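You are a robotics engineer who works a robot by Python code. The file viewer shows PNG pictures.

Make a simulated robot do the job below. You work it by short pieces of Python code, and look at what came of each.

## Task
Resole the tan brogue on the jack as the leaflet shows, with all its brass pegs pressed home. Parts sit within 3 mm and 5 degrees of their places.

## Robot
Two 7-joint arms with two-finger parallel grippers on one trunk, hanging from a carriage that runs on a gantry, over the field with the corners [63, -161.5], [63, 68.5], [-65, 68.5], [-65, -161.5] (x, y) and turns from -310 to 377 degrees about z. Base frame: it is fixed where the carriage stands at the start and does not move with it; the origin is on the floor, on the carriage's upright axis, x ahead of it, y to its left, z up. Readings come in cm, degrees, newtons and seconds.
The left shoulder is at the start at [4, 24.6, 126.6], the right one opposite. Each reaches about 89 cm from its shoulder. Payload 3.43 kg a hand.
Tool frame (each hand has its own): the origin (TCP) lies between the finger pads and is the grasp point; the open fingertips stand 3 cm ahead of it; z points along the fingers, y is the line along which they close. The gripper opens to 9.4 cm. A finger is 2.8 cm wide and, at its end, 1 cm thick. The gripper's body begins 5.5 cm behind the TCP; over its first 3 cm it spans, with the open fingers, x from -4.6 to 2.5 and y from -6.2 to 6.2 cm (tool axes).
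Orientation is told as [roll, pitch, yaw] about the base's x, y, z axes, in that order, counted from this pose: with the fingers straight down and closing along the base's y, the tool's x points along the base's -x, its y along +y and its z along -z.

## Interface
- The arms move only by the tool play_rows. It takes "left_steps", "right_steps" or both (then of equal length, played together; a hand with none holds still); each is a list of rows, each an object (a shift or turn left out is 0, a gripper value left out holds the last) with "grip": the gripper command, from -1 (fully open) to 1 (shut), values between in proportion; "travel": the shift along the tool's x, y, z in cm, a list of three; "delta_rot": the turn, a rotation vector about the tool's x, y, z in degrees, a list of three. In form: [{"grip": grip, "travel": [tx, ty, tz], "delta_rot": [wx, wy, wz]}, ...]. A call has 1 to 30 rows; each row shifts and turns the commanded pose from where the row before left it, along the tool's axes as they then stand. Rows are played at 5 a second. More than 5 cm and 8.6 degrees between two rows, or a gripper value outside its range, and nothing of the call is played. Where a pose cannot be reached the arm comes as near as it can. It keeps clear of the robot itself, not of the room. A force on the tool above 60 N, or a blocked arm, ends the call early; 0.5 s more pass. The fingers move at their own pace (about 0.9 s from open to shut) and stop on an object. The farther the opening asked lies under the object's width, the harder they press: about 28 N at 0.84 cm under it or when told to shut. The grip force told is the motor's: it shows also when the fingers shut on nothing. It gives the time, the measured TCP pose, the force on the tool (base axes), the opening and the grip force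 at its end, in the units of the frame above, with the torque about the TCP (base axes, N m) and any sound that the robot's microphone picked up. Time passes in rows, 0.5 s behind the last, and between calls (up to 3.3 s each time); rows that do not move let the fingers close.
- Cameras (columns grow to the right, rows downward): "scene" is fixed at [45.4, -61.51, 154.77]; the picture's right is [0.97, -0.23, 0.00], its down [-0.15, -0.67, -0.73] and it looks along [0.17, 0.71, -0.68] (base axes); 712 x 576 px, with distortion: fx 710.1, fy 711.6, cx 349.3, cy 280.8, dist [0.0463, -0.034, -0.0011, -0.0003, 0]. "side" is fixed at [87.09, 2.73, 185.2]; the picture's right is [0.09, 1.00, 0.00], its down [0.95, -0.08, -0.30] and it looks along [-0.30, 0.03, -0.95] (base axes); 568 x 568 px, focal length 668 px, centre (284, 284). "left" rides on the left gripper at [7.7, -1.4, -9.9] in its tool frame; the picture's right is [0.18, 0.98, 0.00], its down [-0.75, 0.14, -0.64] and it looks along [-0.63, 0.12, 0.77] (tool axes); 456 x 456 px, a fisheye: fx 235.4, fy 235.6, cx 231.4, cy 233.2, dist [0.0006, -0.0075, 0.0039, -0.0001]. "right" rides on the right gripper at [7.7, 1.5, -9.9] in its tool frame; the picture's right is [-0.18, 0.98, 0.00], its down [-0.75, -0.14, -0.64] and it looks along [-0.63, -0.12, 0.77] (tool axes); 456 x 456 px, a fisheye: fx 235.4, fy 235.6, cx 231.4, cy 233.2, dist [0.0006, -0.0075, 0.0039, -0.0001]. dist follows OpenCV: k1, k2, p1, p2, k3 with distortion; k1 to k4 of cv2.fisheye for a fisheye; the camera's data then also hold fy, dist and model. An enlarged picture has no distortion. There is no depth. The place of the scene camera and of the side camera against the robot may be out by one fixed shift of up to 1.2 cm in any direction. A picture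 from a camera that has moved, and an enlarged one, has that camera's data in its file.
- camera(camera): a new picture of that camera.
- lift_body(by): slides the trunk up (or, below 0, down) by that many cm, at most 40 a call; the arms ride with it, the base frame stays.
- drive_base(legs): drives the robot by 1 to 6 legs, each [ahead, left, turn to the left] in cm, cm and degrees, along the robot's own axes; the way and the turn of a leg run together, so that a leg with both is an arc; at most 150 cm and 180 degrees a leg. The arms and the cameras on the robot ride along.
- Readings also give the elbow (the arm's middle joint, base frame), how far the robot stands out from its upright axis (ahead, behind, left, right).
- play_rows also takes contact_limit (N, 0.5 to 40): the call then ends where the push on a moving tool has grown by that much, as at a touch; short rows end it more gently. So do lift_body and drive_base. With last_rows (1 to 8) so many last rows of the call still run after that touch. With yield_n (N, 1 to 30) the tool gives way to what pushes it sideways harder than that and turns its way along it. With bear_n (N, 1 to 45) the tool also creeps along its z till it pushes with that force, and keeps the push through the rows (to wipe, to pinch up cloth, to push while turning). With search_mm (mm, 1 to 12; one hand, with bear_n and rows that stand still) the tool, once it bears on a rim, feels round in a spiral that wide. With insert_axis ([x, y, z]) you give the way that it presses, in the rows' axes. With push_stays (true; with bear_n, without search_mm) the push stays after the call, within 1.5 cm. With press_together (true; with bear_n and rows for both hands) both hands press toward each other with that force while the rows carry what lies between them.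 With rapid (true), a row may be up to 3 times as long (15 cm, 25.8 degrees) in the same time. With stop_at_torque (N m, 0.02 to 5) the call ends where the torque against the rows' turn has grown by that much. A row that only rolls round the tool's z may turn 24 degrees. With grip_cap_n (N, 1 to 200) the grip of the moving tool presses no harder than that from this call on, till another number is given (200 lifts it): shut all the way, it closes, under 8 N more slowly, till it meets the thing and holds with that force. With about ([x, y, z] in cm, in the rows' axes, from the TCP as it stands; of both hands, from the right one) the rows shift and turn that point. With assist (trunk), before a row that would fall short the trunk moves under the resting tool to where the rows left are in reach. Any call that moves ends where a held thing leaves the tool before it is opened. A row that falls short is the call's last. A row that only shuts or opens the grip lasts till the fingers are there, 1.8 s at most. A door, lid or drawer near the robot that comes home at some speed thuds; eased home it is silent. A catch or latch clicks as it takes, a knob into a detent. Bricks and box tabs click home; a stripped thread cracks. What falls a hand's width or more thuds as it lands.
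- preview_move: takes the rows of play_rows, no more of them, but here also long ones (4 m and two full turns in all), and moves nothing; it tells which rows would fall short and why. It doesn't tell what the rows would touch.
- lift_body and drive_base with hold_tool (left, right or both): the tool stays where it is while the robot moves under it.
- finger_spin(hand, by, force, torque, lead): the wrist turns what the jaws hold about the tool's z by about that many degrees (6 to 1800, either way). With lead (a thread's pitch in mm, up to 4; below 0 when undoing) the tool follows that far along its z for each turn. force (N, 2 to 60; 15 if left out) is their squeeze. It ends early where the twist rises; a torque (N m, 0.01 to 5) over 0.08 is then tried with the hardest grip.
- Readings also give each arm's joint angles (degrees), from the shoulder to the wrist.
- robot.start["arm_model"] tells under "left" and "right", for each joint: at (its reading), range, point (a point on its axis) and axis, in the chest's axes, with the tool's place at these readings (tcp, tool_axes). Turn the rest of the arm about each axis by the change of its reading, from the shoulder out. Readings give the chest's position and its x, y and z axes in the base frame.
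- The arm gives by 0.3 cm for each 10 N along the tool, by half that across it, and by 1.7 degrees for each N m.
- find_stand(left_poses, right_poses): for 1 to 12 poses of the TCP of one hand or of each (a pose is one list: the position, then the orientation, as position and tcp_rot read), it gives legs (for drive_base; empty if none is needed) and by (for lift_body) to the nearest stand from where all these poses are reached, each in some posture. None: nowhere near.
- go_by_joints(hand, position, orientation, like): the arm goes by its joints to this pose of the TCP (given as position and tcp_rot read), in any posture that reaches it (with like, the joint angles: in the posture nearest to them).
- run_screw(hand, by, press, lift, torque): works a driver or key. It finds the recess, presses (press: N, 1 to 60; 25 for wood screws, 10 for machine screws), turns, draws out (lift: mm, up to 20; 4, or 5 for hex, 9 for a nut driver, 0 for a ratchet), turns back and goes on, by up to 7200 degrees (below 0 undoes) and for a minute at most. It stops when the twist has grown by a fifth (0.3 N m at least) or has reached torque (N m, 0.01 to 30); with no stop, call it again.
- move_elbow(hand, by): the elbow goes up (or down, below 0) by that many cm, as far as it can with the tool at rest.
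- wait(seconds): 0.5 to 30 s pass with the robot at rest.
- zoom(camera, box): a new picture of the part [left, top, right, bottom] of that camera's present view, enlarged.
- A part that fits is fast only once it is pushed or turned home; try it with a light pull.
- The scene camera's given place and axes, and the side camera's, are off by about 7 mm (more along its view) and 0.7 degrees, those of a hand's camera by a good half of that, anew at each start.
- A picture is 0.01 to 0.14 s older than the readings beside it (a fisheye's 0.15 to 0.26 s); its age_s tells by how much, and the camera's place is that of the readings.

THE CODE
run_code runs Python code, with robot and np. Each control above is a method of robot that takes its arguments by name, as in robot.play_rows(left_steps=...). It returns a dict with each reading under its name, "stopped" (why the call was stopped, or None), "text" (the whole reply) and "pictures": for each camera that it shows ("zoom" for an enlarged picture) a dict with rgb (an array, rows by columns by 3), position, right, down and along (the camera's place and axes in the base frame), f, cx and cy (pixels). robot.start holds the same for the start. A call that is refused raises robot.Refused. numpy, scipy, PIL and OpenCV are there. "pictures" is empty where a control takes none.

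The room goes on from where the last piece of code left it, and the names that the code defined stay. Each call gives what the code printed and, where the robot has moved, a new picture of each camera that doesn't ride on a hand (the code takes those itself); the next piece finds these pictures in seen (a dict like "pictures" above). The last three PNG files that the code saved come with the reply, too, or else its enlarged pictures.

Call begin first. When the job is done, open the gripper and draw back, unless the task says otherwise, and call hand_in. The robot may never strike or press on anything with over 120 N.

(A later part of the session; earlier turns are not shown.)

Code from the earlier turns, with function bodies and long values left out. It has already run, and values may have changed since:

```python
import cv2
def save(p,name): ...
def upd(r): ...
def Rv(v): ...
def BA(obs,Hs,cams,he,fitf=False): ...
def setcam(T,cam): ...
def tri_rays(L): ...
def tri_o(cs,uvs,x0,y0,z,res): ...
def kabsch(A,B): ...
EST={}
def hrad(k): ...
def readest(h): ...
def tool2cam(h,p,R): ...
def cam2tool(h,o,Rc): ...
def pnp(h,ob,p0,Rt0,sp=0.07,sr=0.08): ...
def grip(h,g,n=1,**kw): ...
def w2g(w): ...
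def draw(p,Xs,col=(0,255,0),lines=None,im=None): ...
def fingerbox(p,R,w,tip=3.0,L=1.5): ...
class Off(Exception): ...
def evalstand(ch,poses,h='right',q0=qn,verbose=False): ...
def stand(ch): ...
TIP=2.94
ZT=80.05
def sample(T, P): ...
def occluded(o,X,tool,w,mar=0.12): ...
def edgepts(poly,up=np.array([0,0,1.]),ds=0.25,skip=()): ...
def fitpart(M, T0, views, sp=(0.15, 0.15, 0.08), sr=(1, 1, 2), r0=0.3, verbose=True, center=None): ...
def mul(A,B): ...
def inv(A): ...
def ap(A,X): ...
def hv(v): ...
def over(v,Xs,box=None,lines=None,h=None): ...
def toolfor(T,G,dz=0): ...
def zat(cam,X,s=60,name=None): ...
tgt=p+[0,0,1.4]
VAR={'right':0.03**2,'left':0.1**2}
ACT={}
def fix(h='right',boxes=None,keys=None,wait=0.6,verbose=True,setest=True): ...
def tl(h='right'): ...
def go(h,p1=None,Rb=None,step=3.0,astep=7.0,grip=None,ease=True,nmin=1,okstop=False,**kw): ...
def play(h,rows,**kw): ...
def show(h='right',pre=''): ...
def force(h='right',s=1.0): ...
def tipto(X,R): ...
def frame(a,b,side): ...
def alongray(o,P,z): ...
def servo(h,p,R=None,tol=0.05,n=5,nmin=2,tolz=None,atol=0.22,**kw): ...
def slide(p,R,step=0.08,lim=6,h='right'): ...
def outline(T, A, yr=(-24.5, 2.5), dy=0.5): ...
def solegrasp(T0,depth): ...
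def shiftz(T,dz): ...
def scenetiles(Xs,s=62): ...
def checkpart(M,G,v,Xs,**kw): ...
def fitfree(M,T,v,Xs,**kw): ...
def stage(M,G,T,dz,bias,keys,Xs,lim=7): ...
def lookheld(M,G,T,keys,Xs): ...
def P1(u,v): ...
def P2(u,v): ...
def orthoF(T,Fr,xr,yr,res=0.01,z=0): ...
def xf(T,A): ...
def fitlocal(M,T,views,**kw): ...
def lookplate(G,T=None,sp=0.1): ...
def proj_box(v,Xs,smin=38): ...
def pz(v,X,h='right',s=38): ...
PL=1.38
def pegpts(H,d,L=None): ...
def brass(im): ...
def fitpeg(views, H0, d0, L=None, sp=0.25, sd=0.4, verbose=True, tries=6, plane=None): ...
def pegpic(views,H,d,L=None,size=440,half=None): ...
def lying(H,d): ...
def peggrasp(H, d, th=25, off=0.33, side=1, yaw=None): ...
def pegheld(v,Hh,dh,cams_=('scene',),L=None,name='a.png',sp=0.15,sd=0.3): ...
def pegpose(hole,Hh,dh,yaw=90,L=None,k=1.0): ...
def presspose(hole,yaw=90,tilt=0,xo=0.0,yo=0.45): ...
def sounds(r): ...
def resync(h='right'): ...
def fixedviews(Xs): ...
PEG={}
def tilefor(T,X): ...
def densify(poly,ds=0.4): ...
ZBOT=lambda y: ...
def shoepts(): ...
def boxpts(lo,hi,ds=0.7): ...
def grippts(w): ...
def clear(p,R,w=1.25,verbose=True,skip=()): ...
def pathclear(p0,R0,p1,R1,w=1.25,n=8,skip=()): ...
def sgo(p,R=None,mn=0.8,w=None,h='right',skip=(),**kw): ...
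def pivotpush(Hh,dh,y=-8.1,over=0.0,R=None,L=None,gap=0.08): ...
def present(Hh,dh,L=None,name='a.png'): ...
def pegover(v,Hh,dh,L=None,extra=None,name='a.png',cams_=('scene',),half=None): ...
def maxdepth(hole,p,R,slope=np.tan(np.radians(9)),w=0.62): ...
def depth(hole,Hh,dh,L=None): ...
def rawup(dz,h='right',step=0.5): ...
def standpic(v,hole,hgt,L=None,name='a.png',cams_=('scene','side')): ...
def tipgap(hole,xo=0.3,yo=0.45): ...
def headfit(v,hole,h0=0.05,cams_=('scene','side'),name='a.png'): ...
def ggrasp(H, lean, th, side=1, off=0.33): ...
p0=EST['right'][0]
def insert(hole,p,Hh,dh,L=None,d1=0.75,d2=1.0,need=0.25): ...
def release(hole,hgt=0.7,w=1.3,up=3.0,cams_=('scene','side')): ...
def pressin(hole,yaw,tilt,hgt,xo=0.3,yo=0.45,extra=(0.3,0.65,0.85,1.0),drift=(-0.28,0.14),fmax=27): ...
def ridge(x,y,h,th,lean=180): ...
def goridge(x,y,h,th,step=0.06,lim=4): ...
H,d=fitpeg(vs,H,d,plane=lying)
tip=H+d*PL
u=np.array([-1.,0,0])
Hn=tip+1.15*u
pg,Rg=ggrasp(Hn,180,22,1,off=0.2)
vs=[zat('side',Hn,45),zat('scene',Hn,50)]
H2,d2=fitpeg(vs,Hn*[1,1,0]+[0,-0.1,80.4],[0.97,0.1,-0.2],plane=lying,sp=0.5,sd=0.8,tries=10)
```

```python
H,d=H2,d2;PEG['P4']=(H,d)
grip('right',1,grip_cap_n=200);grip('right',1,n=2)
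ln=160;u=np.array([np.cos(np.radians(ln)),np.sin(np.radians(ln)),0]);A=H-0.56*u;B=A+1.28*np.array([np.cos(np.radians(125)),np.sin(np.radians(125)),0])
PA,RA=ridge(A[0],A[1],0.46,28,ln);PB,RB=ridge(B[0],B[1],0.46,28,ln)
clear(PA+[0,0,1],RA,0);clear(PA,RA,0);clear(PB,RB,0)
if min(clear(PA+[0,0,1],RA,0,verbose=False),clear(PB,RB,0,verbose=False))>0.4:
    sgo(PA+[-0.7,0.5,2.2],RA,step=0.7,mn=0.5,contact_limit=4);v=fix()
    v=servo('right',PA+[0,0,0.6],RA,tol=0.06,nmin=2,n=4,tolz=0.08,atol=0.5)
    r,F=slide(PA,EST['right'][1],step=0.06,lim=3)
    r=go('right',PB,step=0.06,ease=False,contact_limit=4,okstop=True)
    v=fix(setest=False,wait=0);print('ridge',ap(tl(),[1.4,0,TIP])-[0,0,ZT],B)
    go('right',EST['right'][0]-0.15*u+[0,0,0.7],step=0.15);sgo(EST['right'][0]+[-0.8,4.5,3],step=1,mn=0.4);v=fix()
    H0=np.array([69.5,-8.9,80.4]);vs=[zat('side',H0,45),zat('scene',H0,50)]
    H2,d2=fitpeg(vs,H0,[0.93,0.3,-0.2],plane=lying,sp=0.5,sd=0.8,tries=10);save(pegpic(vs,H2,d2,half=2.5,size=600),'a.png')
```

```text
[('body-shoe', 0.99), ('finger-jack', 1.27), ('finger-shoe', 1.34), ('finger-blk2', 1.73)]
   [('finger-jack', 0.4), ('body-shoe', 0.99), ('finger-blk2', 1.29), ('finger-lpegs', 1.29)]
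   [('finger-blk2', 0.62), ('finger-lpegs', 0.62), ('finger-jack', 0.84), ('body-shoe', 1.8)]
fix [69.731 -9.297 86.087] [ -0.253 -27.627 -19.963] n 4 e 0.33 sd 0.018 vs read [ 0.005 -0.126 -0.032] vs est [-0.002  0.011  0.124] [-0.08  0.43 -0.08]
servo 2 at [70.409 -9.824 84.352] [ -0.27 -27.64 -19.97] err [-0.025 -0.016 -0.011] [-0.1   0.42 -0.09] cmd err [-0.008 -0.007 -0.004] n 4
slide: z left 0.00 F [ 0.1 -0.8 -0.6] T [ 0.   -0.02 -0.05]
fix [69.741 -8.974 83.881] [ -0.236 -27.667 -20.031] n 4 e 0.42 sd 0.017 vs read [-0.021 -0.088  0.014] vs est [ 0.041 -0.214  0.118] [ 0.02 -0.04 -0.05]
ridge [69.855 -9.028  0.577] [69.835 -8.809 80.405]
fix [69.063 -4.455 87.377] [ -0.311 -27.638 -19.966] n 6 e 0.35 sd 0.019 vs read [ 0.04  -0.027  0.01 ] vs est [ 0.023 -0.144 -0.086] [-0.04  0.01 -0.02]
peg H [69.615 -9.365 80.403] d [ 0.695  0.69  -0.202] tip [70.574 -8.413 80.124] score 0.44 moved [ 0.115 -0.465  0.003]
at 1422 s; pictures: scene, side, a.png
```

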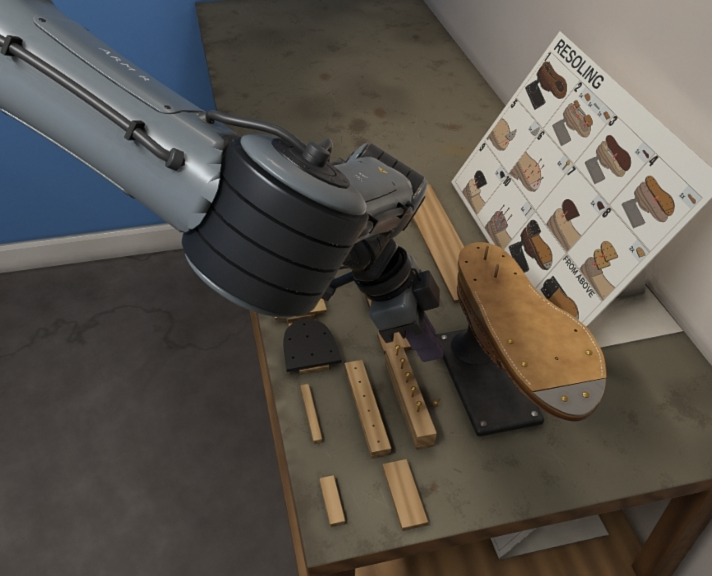

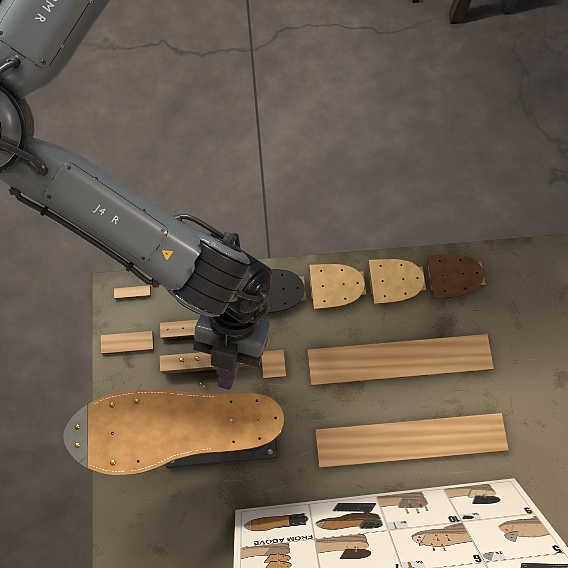

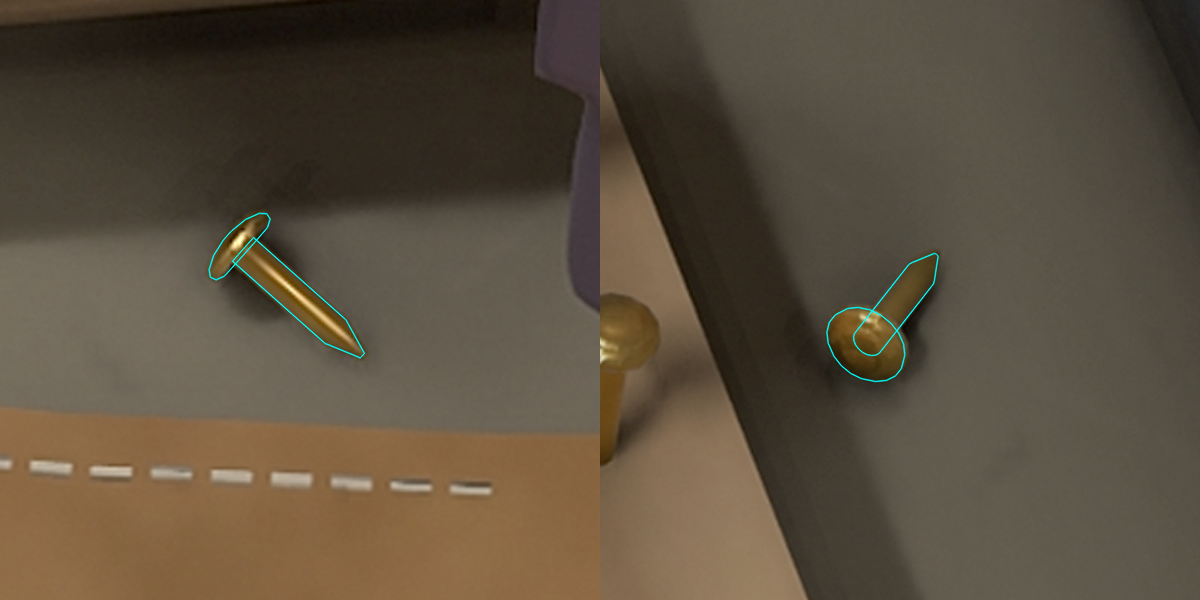

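```python
H,d=H2,d2;PEG['P4']=(H,d)
PA,RA=ridge(70.4,-6.75,0.0,28);PB,RB=ridge(70.62,H[1]+0.15+1.03,0.0,28)
clear(PA+[0,0,1],RA,0);clear(PA,RA,0);clear(PB,RB,0)
sgo(PA+[-0.5,0,2.2],RA,step=0.7,mn=0.5,contact_limit=4);v=fix()
v=servo('right',PA+[0,0,0.6],RA,tol=0.06,nmin=2,n=4,tolz=0.08,atol=0.5)
r,F=slide(PA-[0,0,0.3],EST['right'][1],step=0.05,lim=2.5)
v=fix(setest=False,wait=0);c=ap(tl(),[1.4,0,TIP]);print('ridge',c-[0,0,ZT])
dz=EST['right'][0][2]-PA[2]
r=go('right',[PB[0],PB[1],EST['right'][0][2]+0.02],step=0.06,ease=False,contact_limit=5,okstop=True);print(force())
v=fix(setest=False,wait=0);print('ridge',ap(tl(),[1.4,0,TIP])-[0,0,ZT])
H0=H.copy();vs=[zat('scene',H0,50)]
H2,d2=fitpeg(vs,H0,[0.95,0.2,-0.2],plane=lying,sp=0.5,sd=0.8,tries=10);save(pegpic(vs,H2,d2,half=2.5,size=600),'a.png')
```

```text
[('finger-jack', 1.06), ('body-shoe', 1.69), ('finger-lpegs', 1.74), ('finger-blk2', 1.79)]
   [('finger-jack', 0.33), ('finger-lpegs', 1.28), ('finger-blk2', 1.32), ('body-shoe', 1.69)]
   [('finger-jack', 0.11), ('body-shoe', 1.26), ('finger-lpegs', 1.46), ('finger-blk2', 1.51)]
fix [69.739 -6.729 85.483] [ -0.106 -28.301  -0.341] n 6 e 0.69 sd 0.014 vs read [-0.016 -0.033 -0.061] vs est [-0.017  0.021 -0.02 ] [-0.09 -0.3  -0.39]
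servo 2 at [70.276 -6.8   83.927] [ -0.13 -28.24  -0.34] err [ 0.02  -0.05   0.024] [-0.12 -0.24 -0.4 ] cmd err [ 0.008 -0.018  0.006] n 5
STOPPED stopped in row 19 (right hand): the force on the tool changed by as much as was asked; the comm
slide: z left 0.27 F [-0.7 -0.5  0.6] T [-0.02  0.    0.01]
fix [70.295 -6.769 83.293] [ -0.146 -28.255  -0.35 ] n 5 e 0.42 sd 0.014 vs read [ 0.047 -0.019  0.003] vs est [ 0.037 -0.013  0.018] [-0.01 -0.01 -0.01]
ridge [70.454 -6.777 -0.009]
(array([-0.1, -1. ,  0.1]), array([ 0.01, -0.01,  0.01]))
fix [70.439 -8.208 83.425] [ -0.162 -28.288  -0.347] n 5 e 0.32 sd 0.014 vs read [ 0.03  -0.045 -0.047] vs est [-0.037 -0.023  0.13 ] [-0.03 -0.05 -0.02]
ridge [70.599 -8.218  0.122]
peg H [69.571 -9.412 80.395] d [ 0.719  0.664 -0.206] tip [70.564 -8.496 80.111] score 0.44 moved [-0.043 -0.047 -0.008]
at 1439 s; pictures: scene, side, a.png
```

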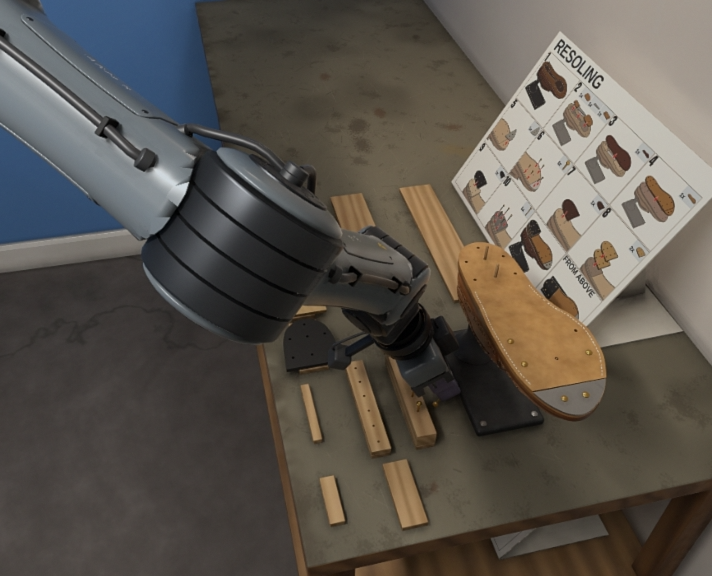

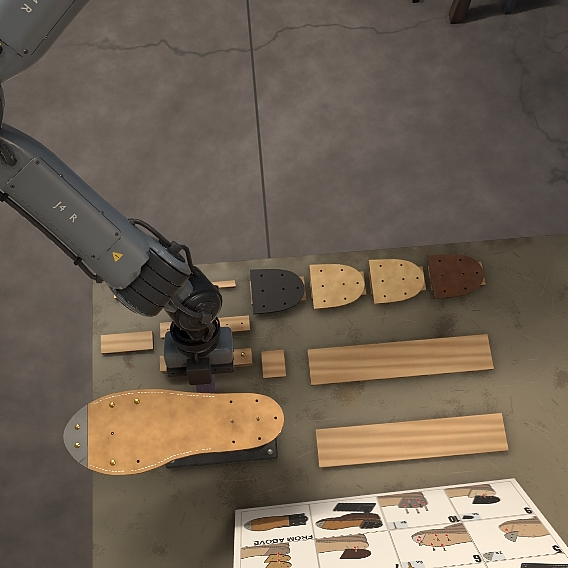

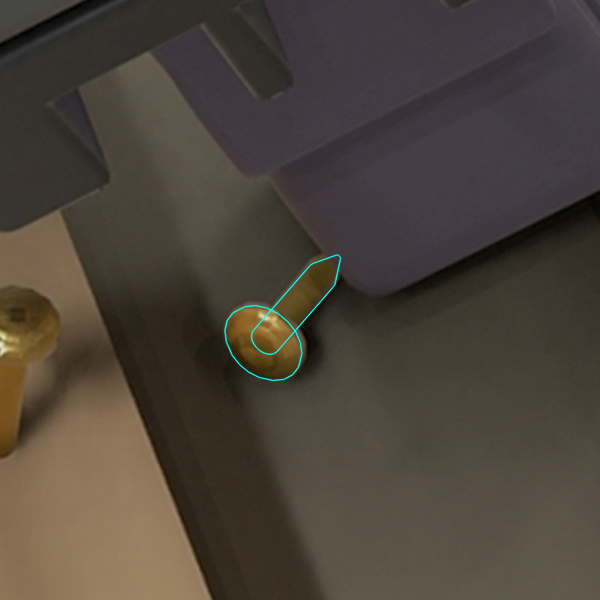

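```python
upd(robot.wait(seconds=2));v=fix(setest=False,wait=0)
H0=np.array([69.55,-9.45,80.3]);d0=np.array([0.5,0.1,0.85])
vs=[zat('scene',H0,50),zat('side',H0,45),pz(v,H0)]
save(pegpic(vs,H0,d0/np.linalg.norm(d0),half=2.0,size=500),'a.png')
```

```text
fix [70.439 -8.202 83.423] [ -0.149 -28.289  -0.344] n 5 e 0.23 sd 0.014 vs read [ 0.03  -0.041 -0.051] vs est [-0.037 -0.017  0.129] [-0.01 -0.05 -0.01]
at 1441 s; pictures: scene, side, a.png
```

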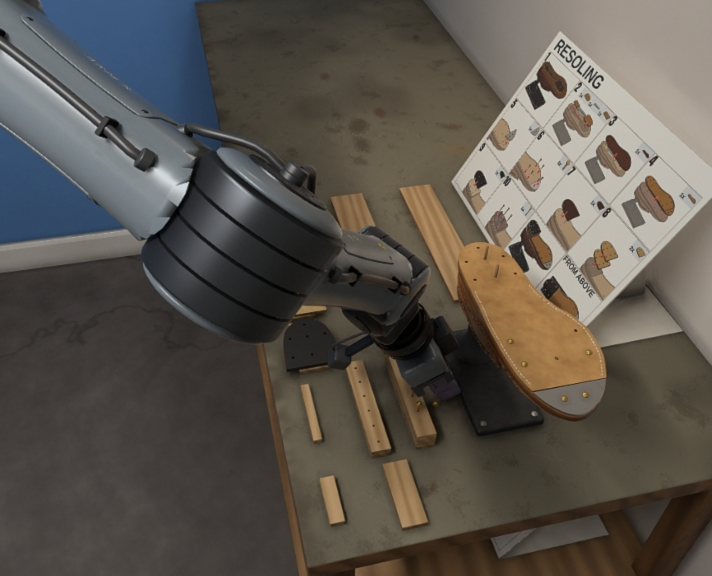

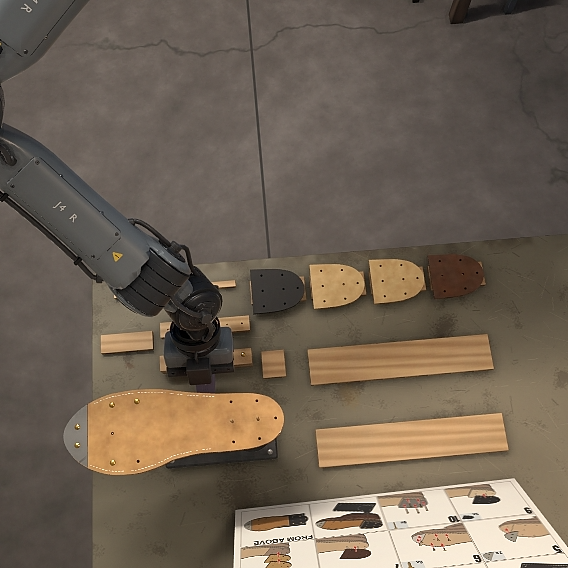

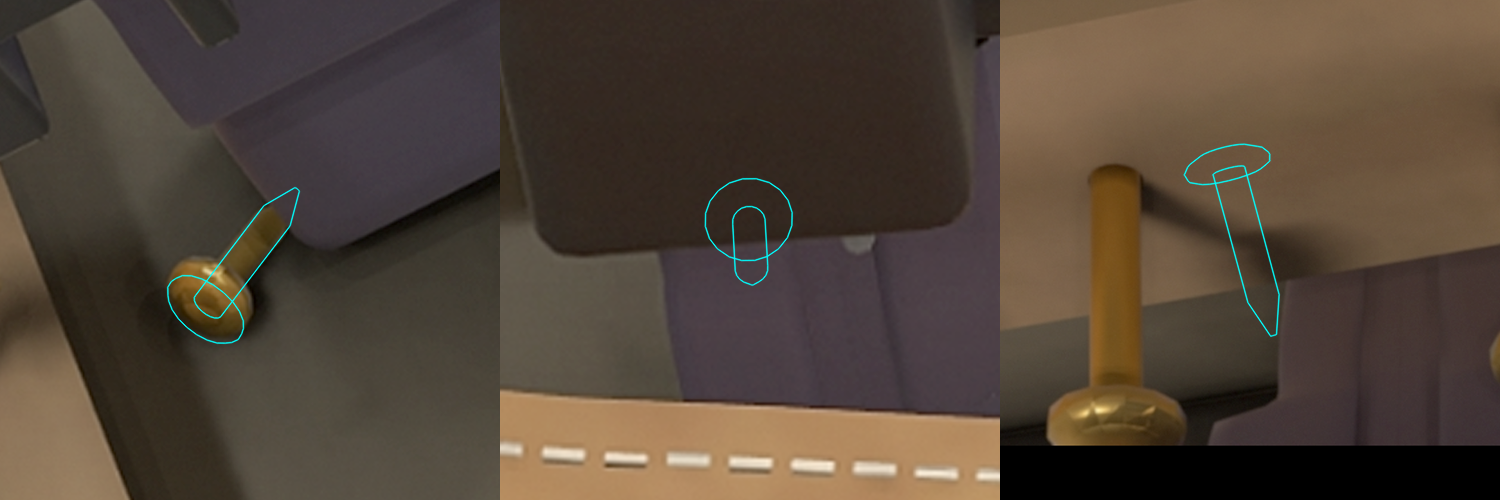

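```python
H,d=H2,d2;PEG['P4']=(H,d)
PA,RA=ridge(70.12,-7.0,0.0,28);PB,RB=ridge(70.35,H[1]+0.13+1.03,0.0,28)
clear(PA,RA,0);clear(PB,RB,0)
go('right',EST['right'][0]+[0,0,0.7],step=0.2)
v=servo('right',PA+[0,0,0.6],RA,tol=0.06,nmin=2,n=4,tolz=0.08,atol=0.5)
r,F=slide(PA-[0,0,0.3],EST['right'][1],step=0.05,lim=2.5)
v=fix(setest=False,wait=0);c=ap(tl(),[1.4,0,TIP]);print('ridge',c-[0,0,ZT])
r=go('right',[PB[0],PB[1],EST['right'][0][2]-0.02],step=0.06,ease=False,contact_limit=5,okstop=True);print(force())
v=fix(setest=False,wait=0);print('ridge',ap(tl(),[1.4,0,TIP])-[0,0,ZT])
H0=H.copy();vs=[zat('scene',H0,50)]
H2,d2=fitpeg(vs,H0,[0.95,0.2,-0.2],plane=lying,sp=0.5,sd=0.8,tries=10);save(pegpic(vs,H2,d2,half=2.5,size=600),'a.png')
```

```text
[('finger-jack', 0.61), ('finger-lpegs', 1.04), ('finger-blk2', 1.09), ('body-shoe', 1.94)]
   [('finger-jack', 0.38), ('finger-lpegs', 1.24), ('finger-blk2', 1.28), ('body-shoe', 1.5)]
servo 3 at [70.002 -7.    83.88 ] [ -0.14 -28.26  -0.33] err [ 0.026 -0.    -0.023] [-0.12 -0.26 -0.39] cmd err [ 0.011  0.001 -0.009] n 6
slide: z left 0.00 F [ 0.8 -0.5 -0.5] T [-0.01  0.01  0.  ]
fix [70.044 -7.086 83.29 ] [ -0.156 -28.248  -0.335] n 6 e 0.85 sd 0.013 vs read [ 0.043 -0.047  0.03 ] vs est [ 0.068 -0.086  0.287] [-0.02  0.01 -0.01]
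ridge [70.202 -7.095 -0.012]
STOPPED stopped in row 5 (right hand): the force on the tool changed by as much as was asked; the comma
(array([-2.5, -0.5,  5.6]), array([0.04, 0.07, 0.04]))
fix [70.034 -7.078 83.293] [ -0.111 -28.273  -0.351] n 6 e 0.80 sd 0.013 vs read [ 0.012 -0.056  0.013] vs est [ 0.046 -0.011  0.291] [ 0.02 -0.01 -0.01]
ridge [70.194 -7.085 -0.009]
peg H [69.576 -9.415 80.396] d [ 0.721  0.665 -0.193] tip [70.571 -8.498 80.13 ] score 0.46 moved [ 0.004 -0.003  0.001]
at 1455 s; pictures: scene, side, a.png
```

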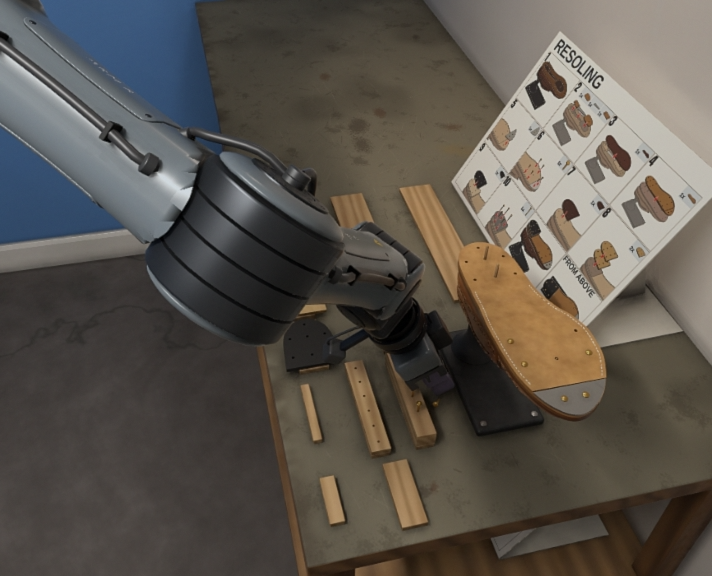

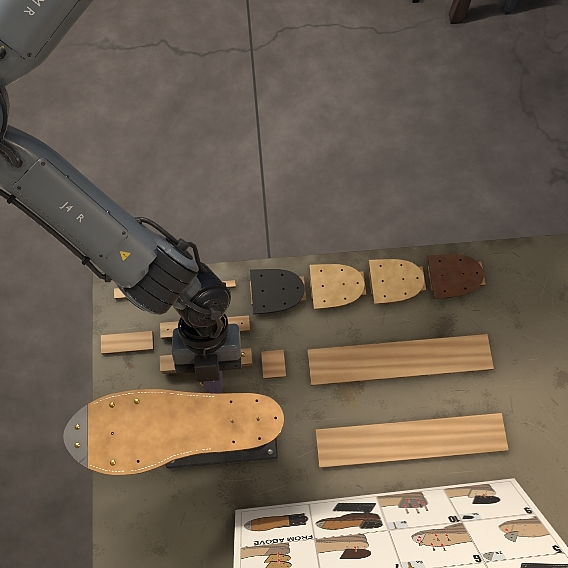

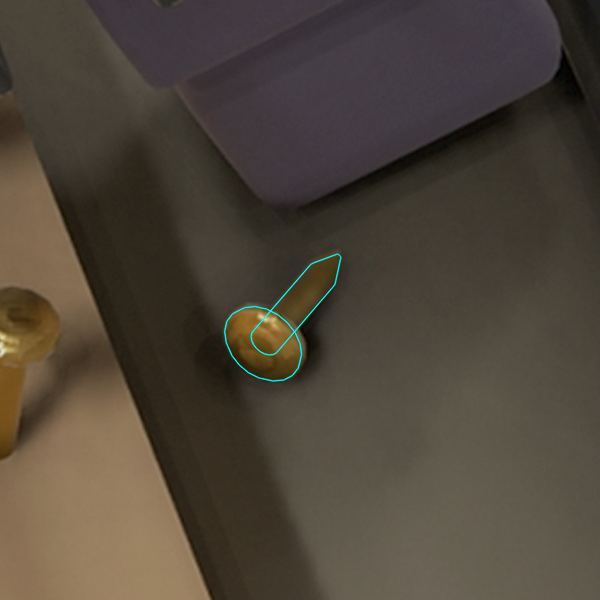

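```python
rawup(0.2,step=0.1);print(force())
v=fix(setest=False,wait=0.3);EST['right']=ACT['right'];VAR['right']=0.05**2;c=ap(tl(),[1.4,0,TIP]);print('ridge',c-[0,0,ZT])
p0=EST['right'][0];tgt=np.array([70.33,H[1]+0.13+1.03,ZT+0.02])
for s in (0.55,1.0):
    r=go('right',p0+(tgt-c)*s,step=0.06,ease=False,contact_limit=5,okstop=True);print(force())
    v=fix(setest=False,wait=0);print('ridge',ap(tl(),[1.4,0,TIP])-[0,0,ZT])
    if r['stopped']: break
H0=H.copy();vs=[zat('scene',H0,50)]
H2,d2=fitpeg(vs,H0,[0.95,0.2,-0.2],plane=lying,sp=0.5,sd=0.8,tries=10);save(pegpic(vs,H2,d2,half=2.5,size=600),'a.png')
```

```text
(array([ 0.4, -0.4, -0.1]), array([-0.01,  0.02, -0.02]))
Traceback (most recent call last):
  File "code166", line 3, in <module>
    v=fix(setest=False,wait=0.3);EST['right']=ACT['right'];VAR['right']=0.05**2;c=ap(tl(),[1.4,0,TIP]);print('ridge',c-[0,0,ZT])
  File "code30", line 5, in fix
    v=_fix0(h,boxes,keys,wait,verbose,False);ACT[h]=(v['tp'],v['tR'])
  File "code20", line 20, in fix
    if wait: upd(robot.wait(seconds=wait))
                 ~~~~~~~~~~^^^^^^^^^^^^^^
Refused: 0.3 is not a number from 0.5 to 30
at 1457 s; pictures: scene, side
```

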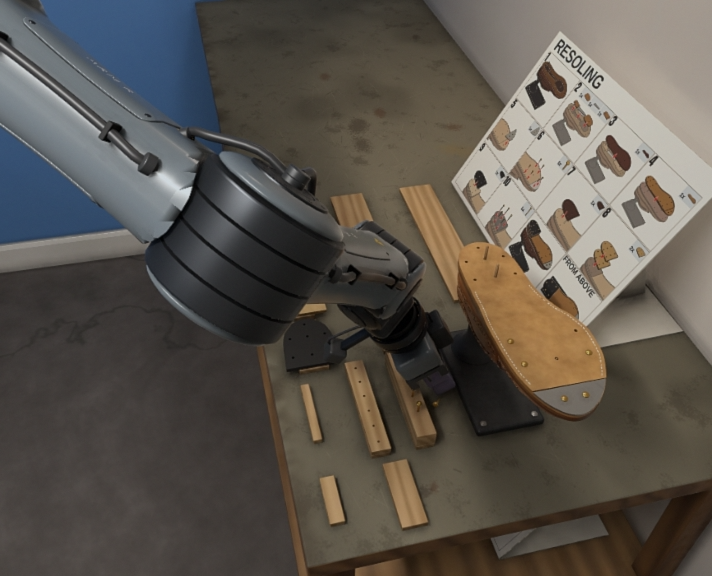

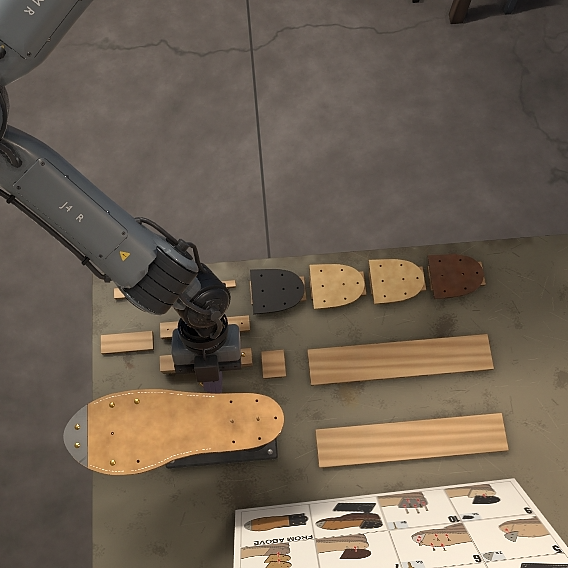

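```python
v=fix(setest=False,wait=0);EST['right']=ACT['right'];VAR['right']=0.05**2;c=ap(tl(),[1.4,0,TIP]);print('ridge',c-[0,0,ZT])
p0=EST['right'][0];tgt=np.array([70.3,H[1]+0.13+1.03,ZT+0.02])
for s in (0.55,1.0):
    r=go('right',p0+(tgt-c)*s,step=0.06,ease=False,contact_limit=5,okstop=True);print(force())
    v=fix(setest=False,wait=0);print('ridge',ap(tl(),[1.4,0,TIP])-[0,0,ZT])
    if r['stopped']: break
H0=H.copy();vs=[zat('scene',H0,50)]
H2,d2=fitpeg(vs,H0,[0.95,0.2,-0.2],plane=lying,sp=0.5,sd=0.8,tries=10);save(pegpic(vs,H2,d2,half=2.5,size=600),'a.png')
```

```text
fix [70.129 -7.105 83.399] [ -0.133 -28.282  -0.339] n 6 e 0.84 sd 0.013 vs read [ 0.028 -0.045 -0.004] vs est [ 0.141 -0.038  0.197] [ 0.   -0.02 -0.01]
ridge [70.289 -7.113  0.097]
(array([-0.5,  0.9,  0.3]), array([ 0.  ,  0.01, -0.06]))
fix [70.02  -7.766 83.368] [ -0.144 -28.261  -0.338] n 6 e 0.68 sd 0.013 vs read [-0.014 -0.016  0.021] vs est [-0.115 -0.034  0.011] [-0.01  0.02 -0.  ]
ridge [70.179 -7.774  0.065]
(array([-1. ,  0.1,  0.5]), array([0.01, 0.  , 0.  ]))
fix [70.103 -8.366 83.303] [ -0.147 -28.262  -0.341] n 6 e 0.60 sd 0.013 vs read [ 0.02  -0.105  0.021] vs est [-0.037 -0.122 -0.02 ] [-0.01  0.02 -0.01]
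ridge [70.262 -8.374  0.   ]
peg H [70.34  -8.928 80.4  ] d [ 0.944  0.262 -0.199] tip [71.643 -8.566 80.125] score -0.03 moved [0.769 0.484 0.005]
at 1464 s; pictures: scene, side, a.png
```

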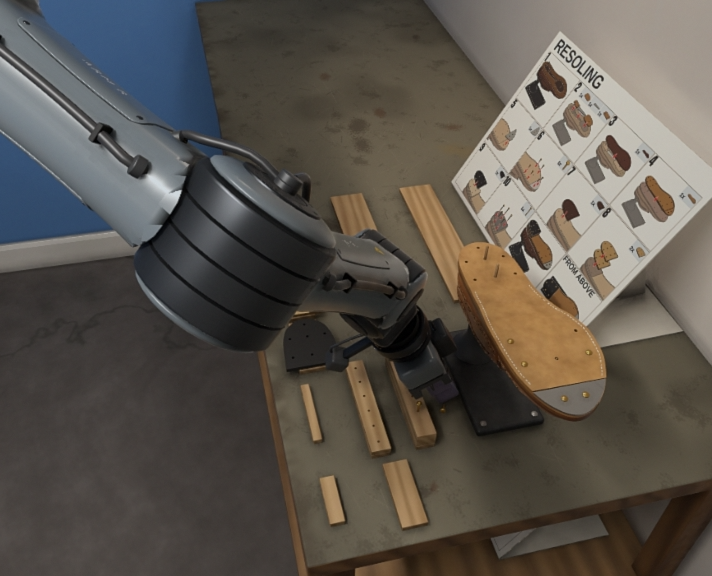

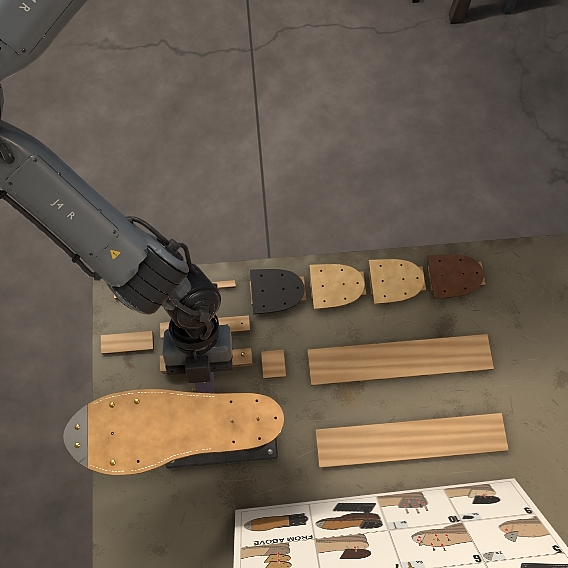

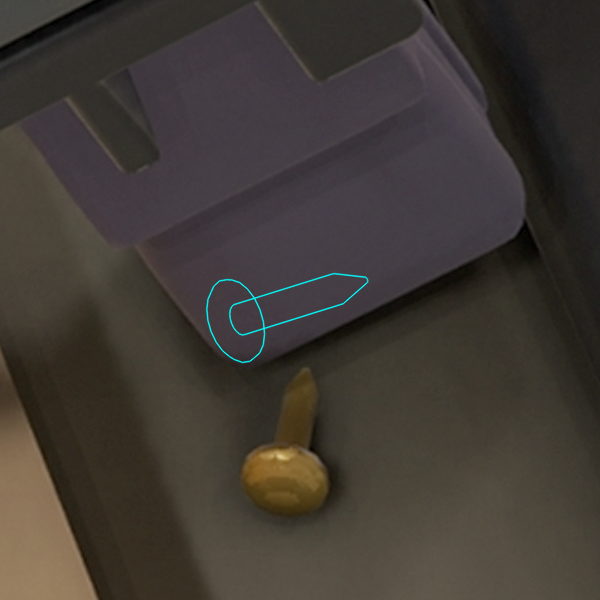

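```python
go('right',EST['right'][0]+[0,0.2,0.8],step=0.2);sgo(EST['right'][0]+[-1,4,3],step=1,mn=0.4);v=fix()
H0=np.array([70.1,-10.8,80.4]);vs=[zat('scene',H0,50),zat('side',H0,45)]
H,d=fitpeg(vs,H0,[0.5,0.85,-0.2],plane=lying,sp=0.5,sd=0.5,tries=10);save(pegpic(vs,H,d,half=2.0,size=500),'a.png');PEG['P4']=(H,d)
az=np.degrees(np.arctan2(d[1],d[0]));print('az',az)
for lean in (-160,-150,-140,-130,-120):
    for th in (20,26,32,38):
        pg,Rg=ggrasp(H,lean,th,1,off=0.22);print(lean,th,end='');clear(pg,Rg,1.1)
save(cv2.resize(v['F']['rgb'],None,fx=2,fy=2),'b.png')
```

```text
fix [68.967 -4.166 87.205] [ -0.138 -28.281  -0.323] n 6 e 0.22 sd 0.016 vs read [ 0.1   -0.043 -0.019] vs est [-0.173 -0.122  0.082] [-0.    0.    0.01]
peg H [ 70.213 -10.59   80.401] d [ 0.45   0.871 -0.198] tip [70.833 -9.389 80.127] score 0.45 moved [0.113 0.21  0.001]
az 62.68268583624207
-160 20   [('body-shoe', 0.09), ('finger-jack', 0.18), ('finger-blk2', 0.82), ('finger-lpegs', 1.06)]
-160 26   [('finger-jack', 0.29), ('finger-blk2', 0.52), ('finger-lpegs', 0.58), ('body-shoe', 0.68)]
-160 32   [('finger-lpegs', 0.12), ('finger-blk2', 0.22), ('finger-jack', 0.46), ('body-shoe', 1.59)]
-160 38   [('finger-lpegs', -0.19), ('finger-blk2', -0.01), ('finger-jack', 0.72), ('body-lpegs', 2.5)]
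-150 20   [('body-shoe', 0.09), ('finger-jack', 0.11), ('finger-blk2', 0.57), ('finger-lpegs', 0.86)]
-150 26   [('body-shoe', 0.12), ('finger-jack', 0.21), ('finger-blk2', 0.35), ('finger-lpegs', 0.47)]
-150 32   [('finger-lpegs', 0.11), ('finger-blk2', 0.14), ('finger-jack', 0.38), ('body-shoe', 0.92)]
-150 38   [('finger-lpegs', -0.23), ('finger-blk2', -0.05), ('finger-jack', 0.64), ('body-shoe', 1.73)]
-140 20   [('body-shoe', 0.08), ('finger-jack', 0.12), ('finger-blk2', 0.38), ('finger-lpegs', 0.74)]
-140 26   [('body-shoe', 0.15), ('finger-blk2', 0.19), ('finger-jack', 0.21), ('finger-lpegs', 0.39)]
-140 32   [('finger-blk2', 0.0), ('finger-lpegs', 0.07), ('body-shoe', 0.2), ('finger-jack', 0.37)]
-140 38   [('finger-lpegs', -0.23), ('finger-blk2', -0.17), ('finger-jack', 0.62), ('body-shoe', 0.76)]
-130 20   [('body-shoe', 0.12), ('finger-jack', 0.23), ('finger-blk2', 0.26), ('wrist-shoe', 0.26)]
-130 26   [('body-shoe', 0.09), ('finger-blk2', 0.1), ('finger-jack', 0.3), ('finger-lpegs', 0.4)]
-130 32   [('finger-blk2', -0.06), ('finger-lpegs', 0.12), ('body-shoe', 0.16), ('finger-jack', 0.43)]
-130 38   [('finger-blk2', -0.2), ('finger-lpegs', -0.19), ('body-shoe', 0.28), ('finger-jack', 0.66)]
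-120 20   [('body-shoe', 0.11), ('wrist-shoe', 0.11), ('finger-blk2', 0.22), ('finger-jack', 0.41)]
-120 26   [('body-shoe', 0.08), ('finger-blk2', 0.09), ('wrist-shoe', 0.43), ('finger-jack', 0.47)]
-120 32   [('finger-blk2', -0.03), ('body-shoe', 0.14), ('finger-lpegs', 0.21), ('finger-jack', 0.57)]
-120 38   [('finger-blk2', -0.15), ('finger-lpegs', 0.14), ('body-shoe', 0.21), ('finger-jack', 0.76)]
at 1468 s; pictures: scene, side, a.png, b.png
```

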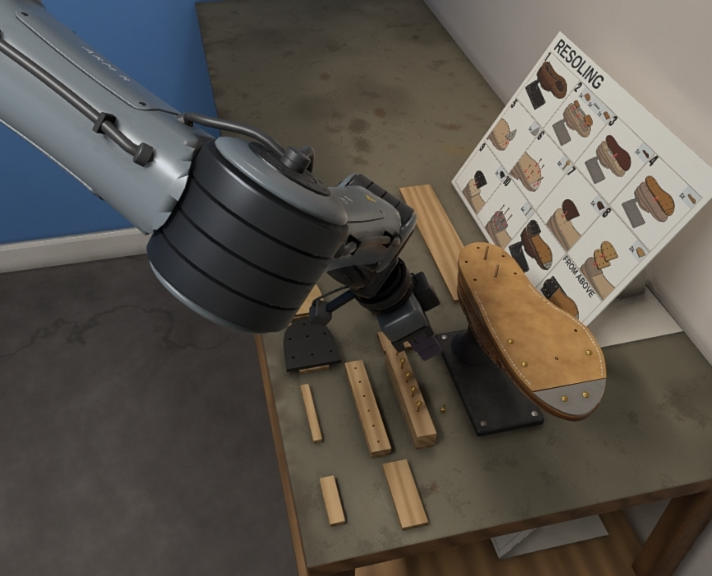

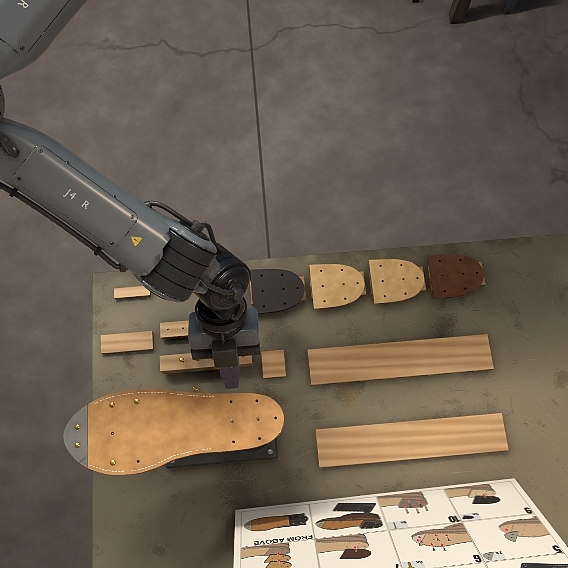

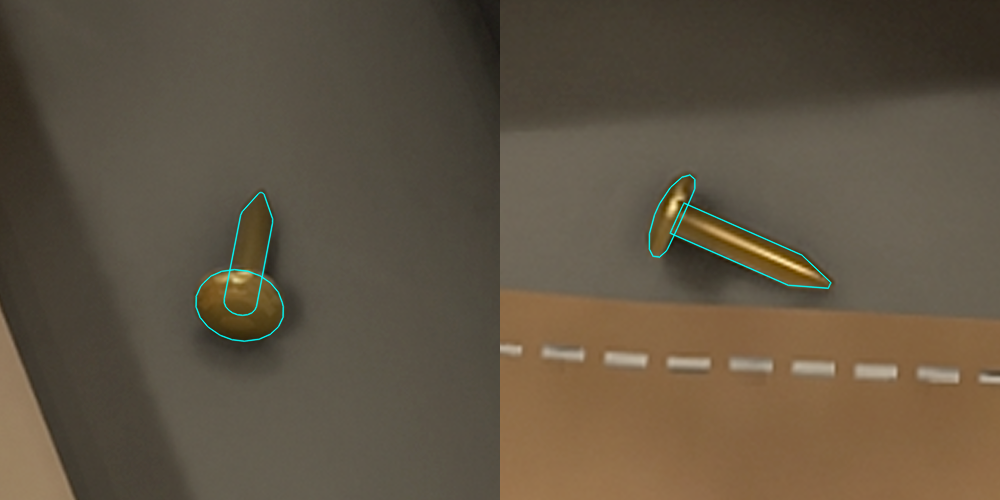

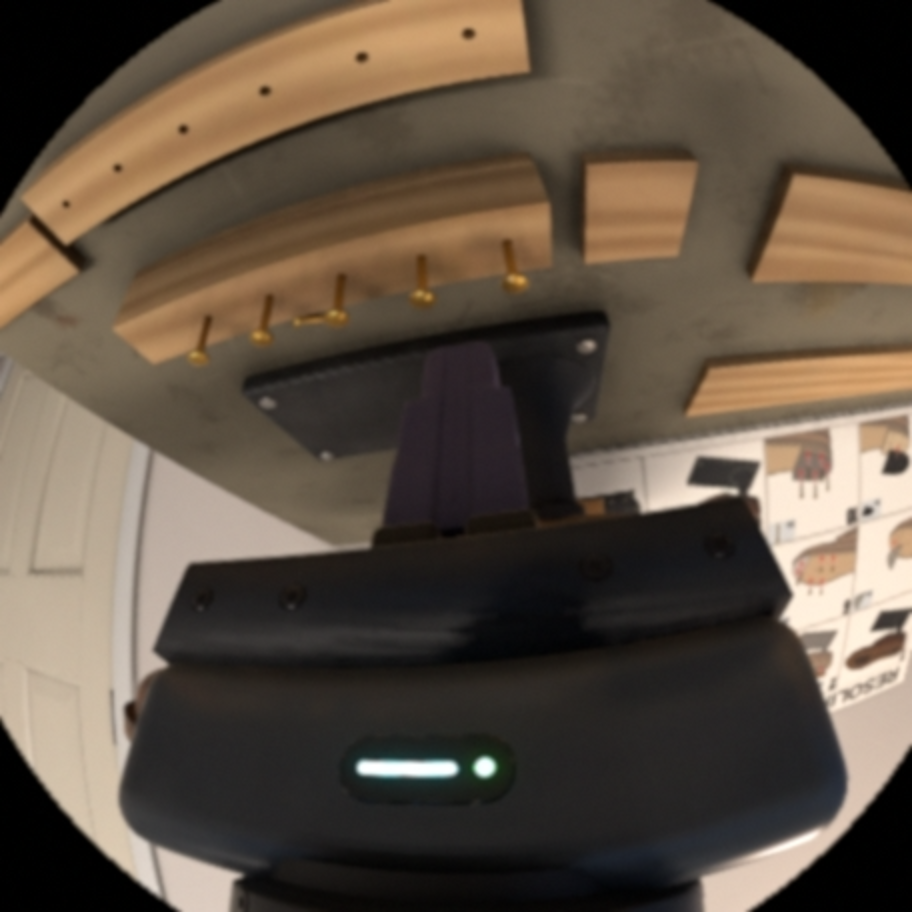

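```python
yc=-10.15
PA,RA=ridge(70.42,yc,0.0,28);clear(PA,RA,2.3);clear(PA+[0,0,1.2],RA,2.3)
grip('right',w2g(2.3))
sgo(PA+[-0.5,0,2.0],RA,step=0.7,mn=0.4,contact_limit=4);v=fix()
v=servo('right',PA+[0,0,0.9],RA,tol=0.06,nmin=2,n=4,tolz=0.08,atol=0.5)
r,F=slide(PA-[0,0,0.45],EST['right'][1],step=0.05,lim=2.5)
v=fix(setest=False,wait=0);EST['right']=ACT['right'];c=ap(tl(),[1.4,0,TIP]);print('ridge',c-[0,0,ZT])
if c[2]-ZT<0.08:
    for w in (1.9,1.55,1.2):
        grip('right',w2g(w),n=3,grip_cap_n=5);show()
vs=[zat('scene',H,50),zat('side',H,45)];save(pegpic(vs,H,d,half=2.0,size=600),'a.png')
```

```text
[('finger-jack', 0.31), ('body-shoe', 1.13), ('finger-lpegs', 1.29), ('finger-blk2', 1.34)]
   [('body-shoe', 1.12), ('finger-jack', 1.22), ('finger-lpegs', 1.86), ('finger-blk2', 1.91)]
fix [ 69.866 -10.175  85.127] [  0.053 -27.802   0.071] n 5 e 0.44 sd 0.014 vs read [0.042 0.013 0.013] vs est [ 0.09  -0.025 -0.176] [0.05 0.2  0.1 ]
servo 3 at [ 70.266 -10.118  84.243] [  0.06 -27.83   0.07] err [-0.01   0.032  0.04 ] [0.06 0.17 0.1 ] cmd err [-0.007  0.005  0.011] n 6
STOPPED stopped in row 24 (right hand): the force on the tool changed by as much as was asked; the comm
slide: z left 0.36 F [ 0.4  0.1 -0.1] T [-0.01  0.01  0.02]
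fix [ 70.392 -10.128  83.301] [  0.041 -27.82    0.065] n 6 e 0.48 sd 0.014 vs read [ 0.001 -0.003  0.081] vs est [0.118 0.021 0.084] [-0.02  0.01 -0.01]
ridge [ 70.526 -10.126  -0.002]
 r [70.35, -10.15, 83.21] [0.0, -27.8, -0.1] F [-0.1, 0.8, 0.3] T [0.04, -0.02, 0.0] w 2.09 gf 0.0
 r [70.35, -10.16, 83.21] [0.0, -27.8, -0.1] F [0.9, 0.5, 0.2] T [0.01, 0.02, 0.02] w 1.64 gf 0.1
 r [70.35, -10.17, 83.21] [0.0, -27.8, -0.1] F [-0.5, 0.8, 0.2] T [0.01, 0.05, 0.01] w 1.15 gf 0.1
at 1488 s; pictures: scene, side, a.png
```

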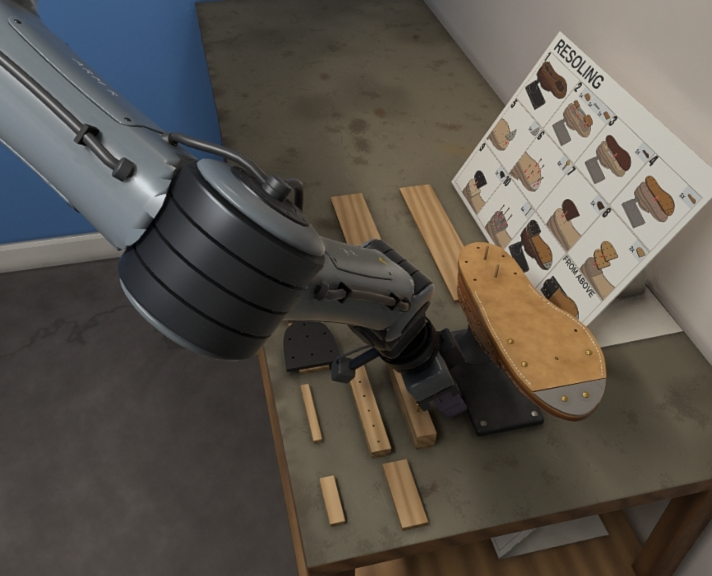

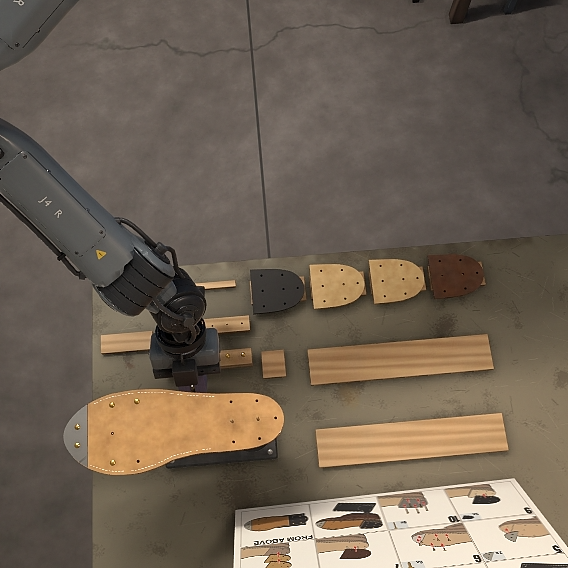

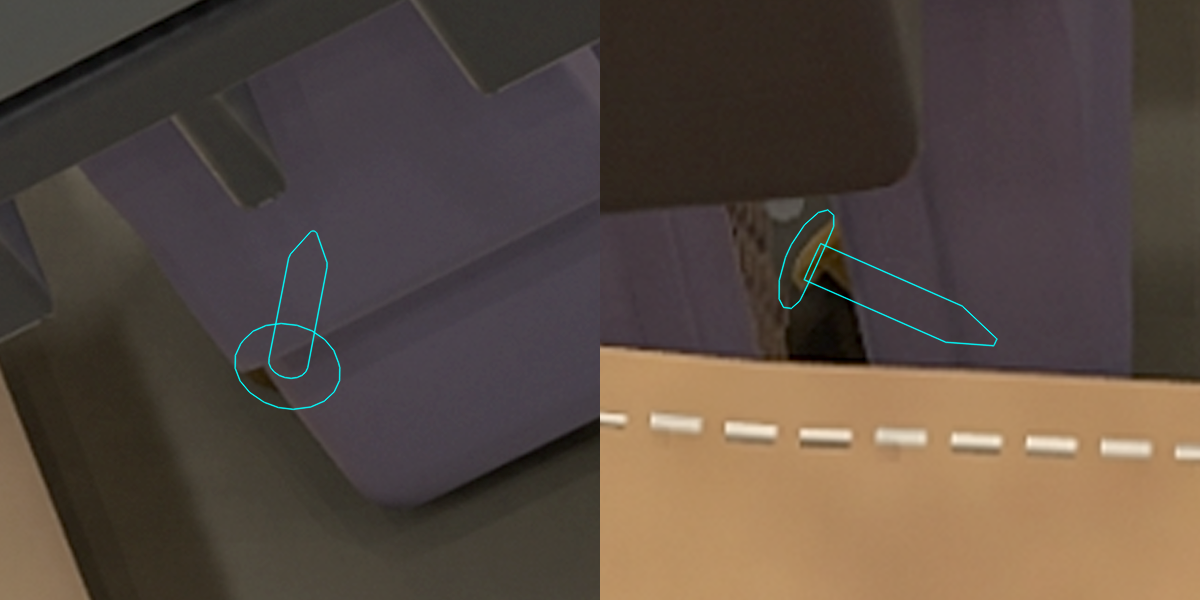

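```python
ims=[]
for w in (0.8,0.45):
    grip('right',w2g(w),n=4,grip_cap_n=5);show()
    vs=[zat('scene',H,50),zat('side',H,45)];ims.append(pegpic(vs,H,d,half=2.0,size=500))
save(np.vstack(ims),'a.png')
```

```text
r [70.35, -10.17, 83.21] [0.0, -27.8, -0.1] F [-0.1, 0.5, -0.2] T [0.01, 0.0, 0.04] w 0.68 gf 0.0
 r [70.34, -10.2, 83.21] [0.5, -28.0, -0.2] F [0.1, -0.1, 0.3] T [-0.01, 0.0, 0.0] w 0.37 gf 0.0
at 1490 s; pictures: scene, side, a.png
```

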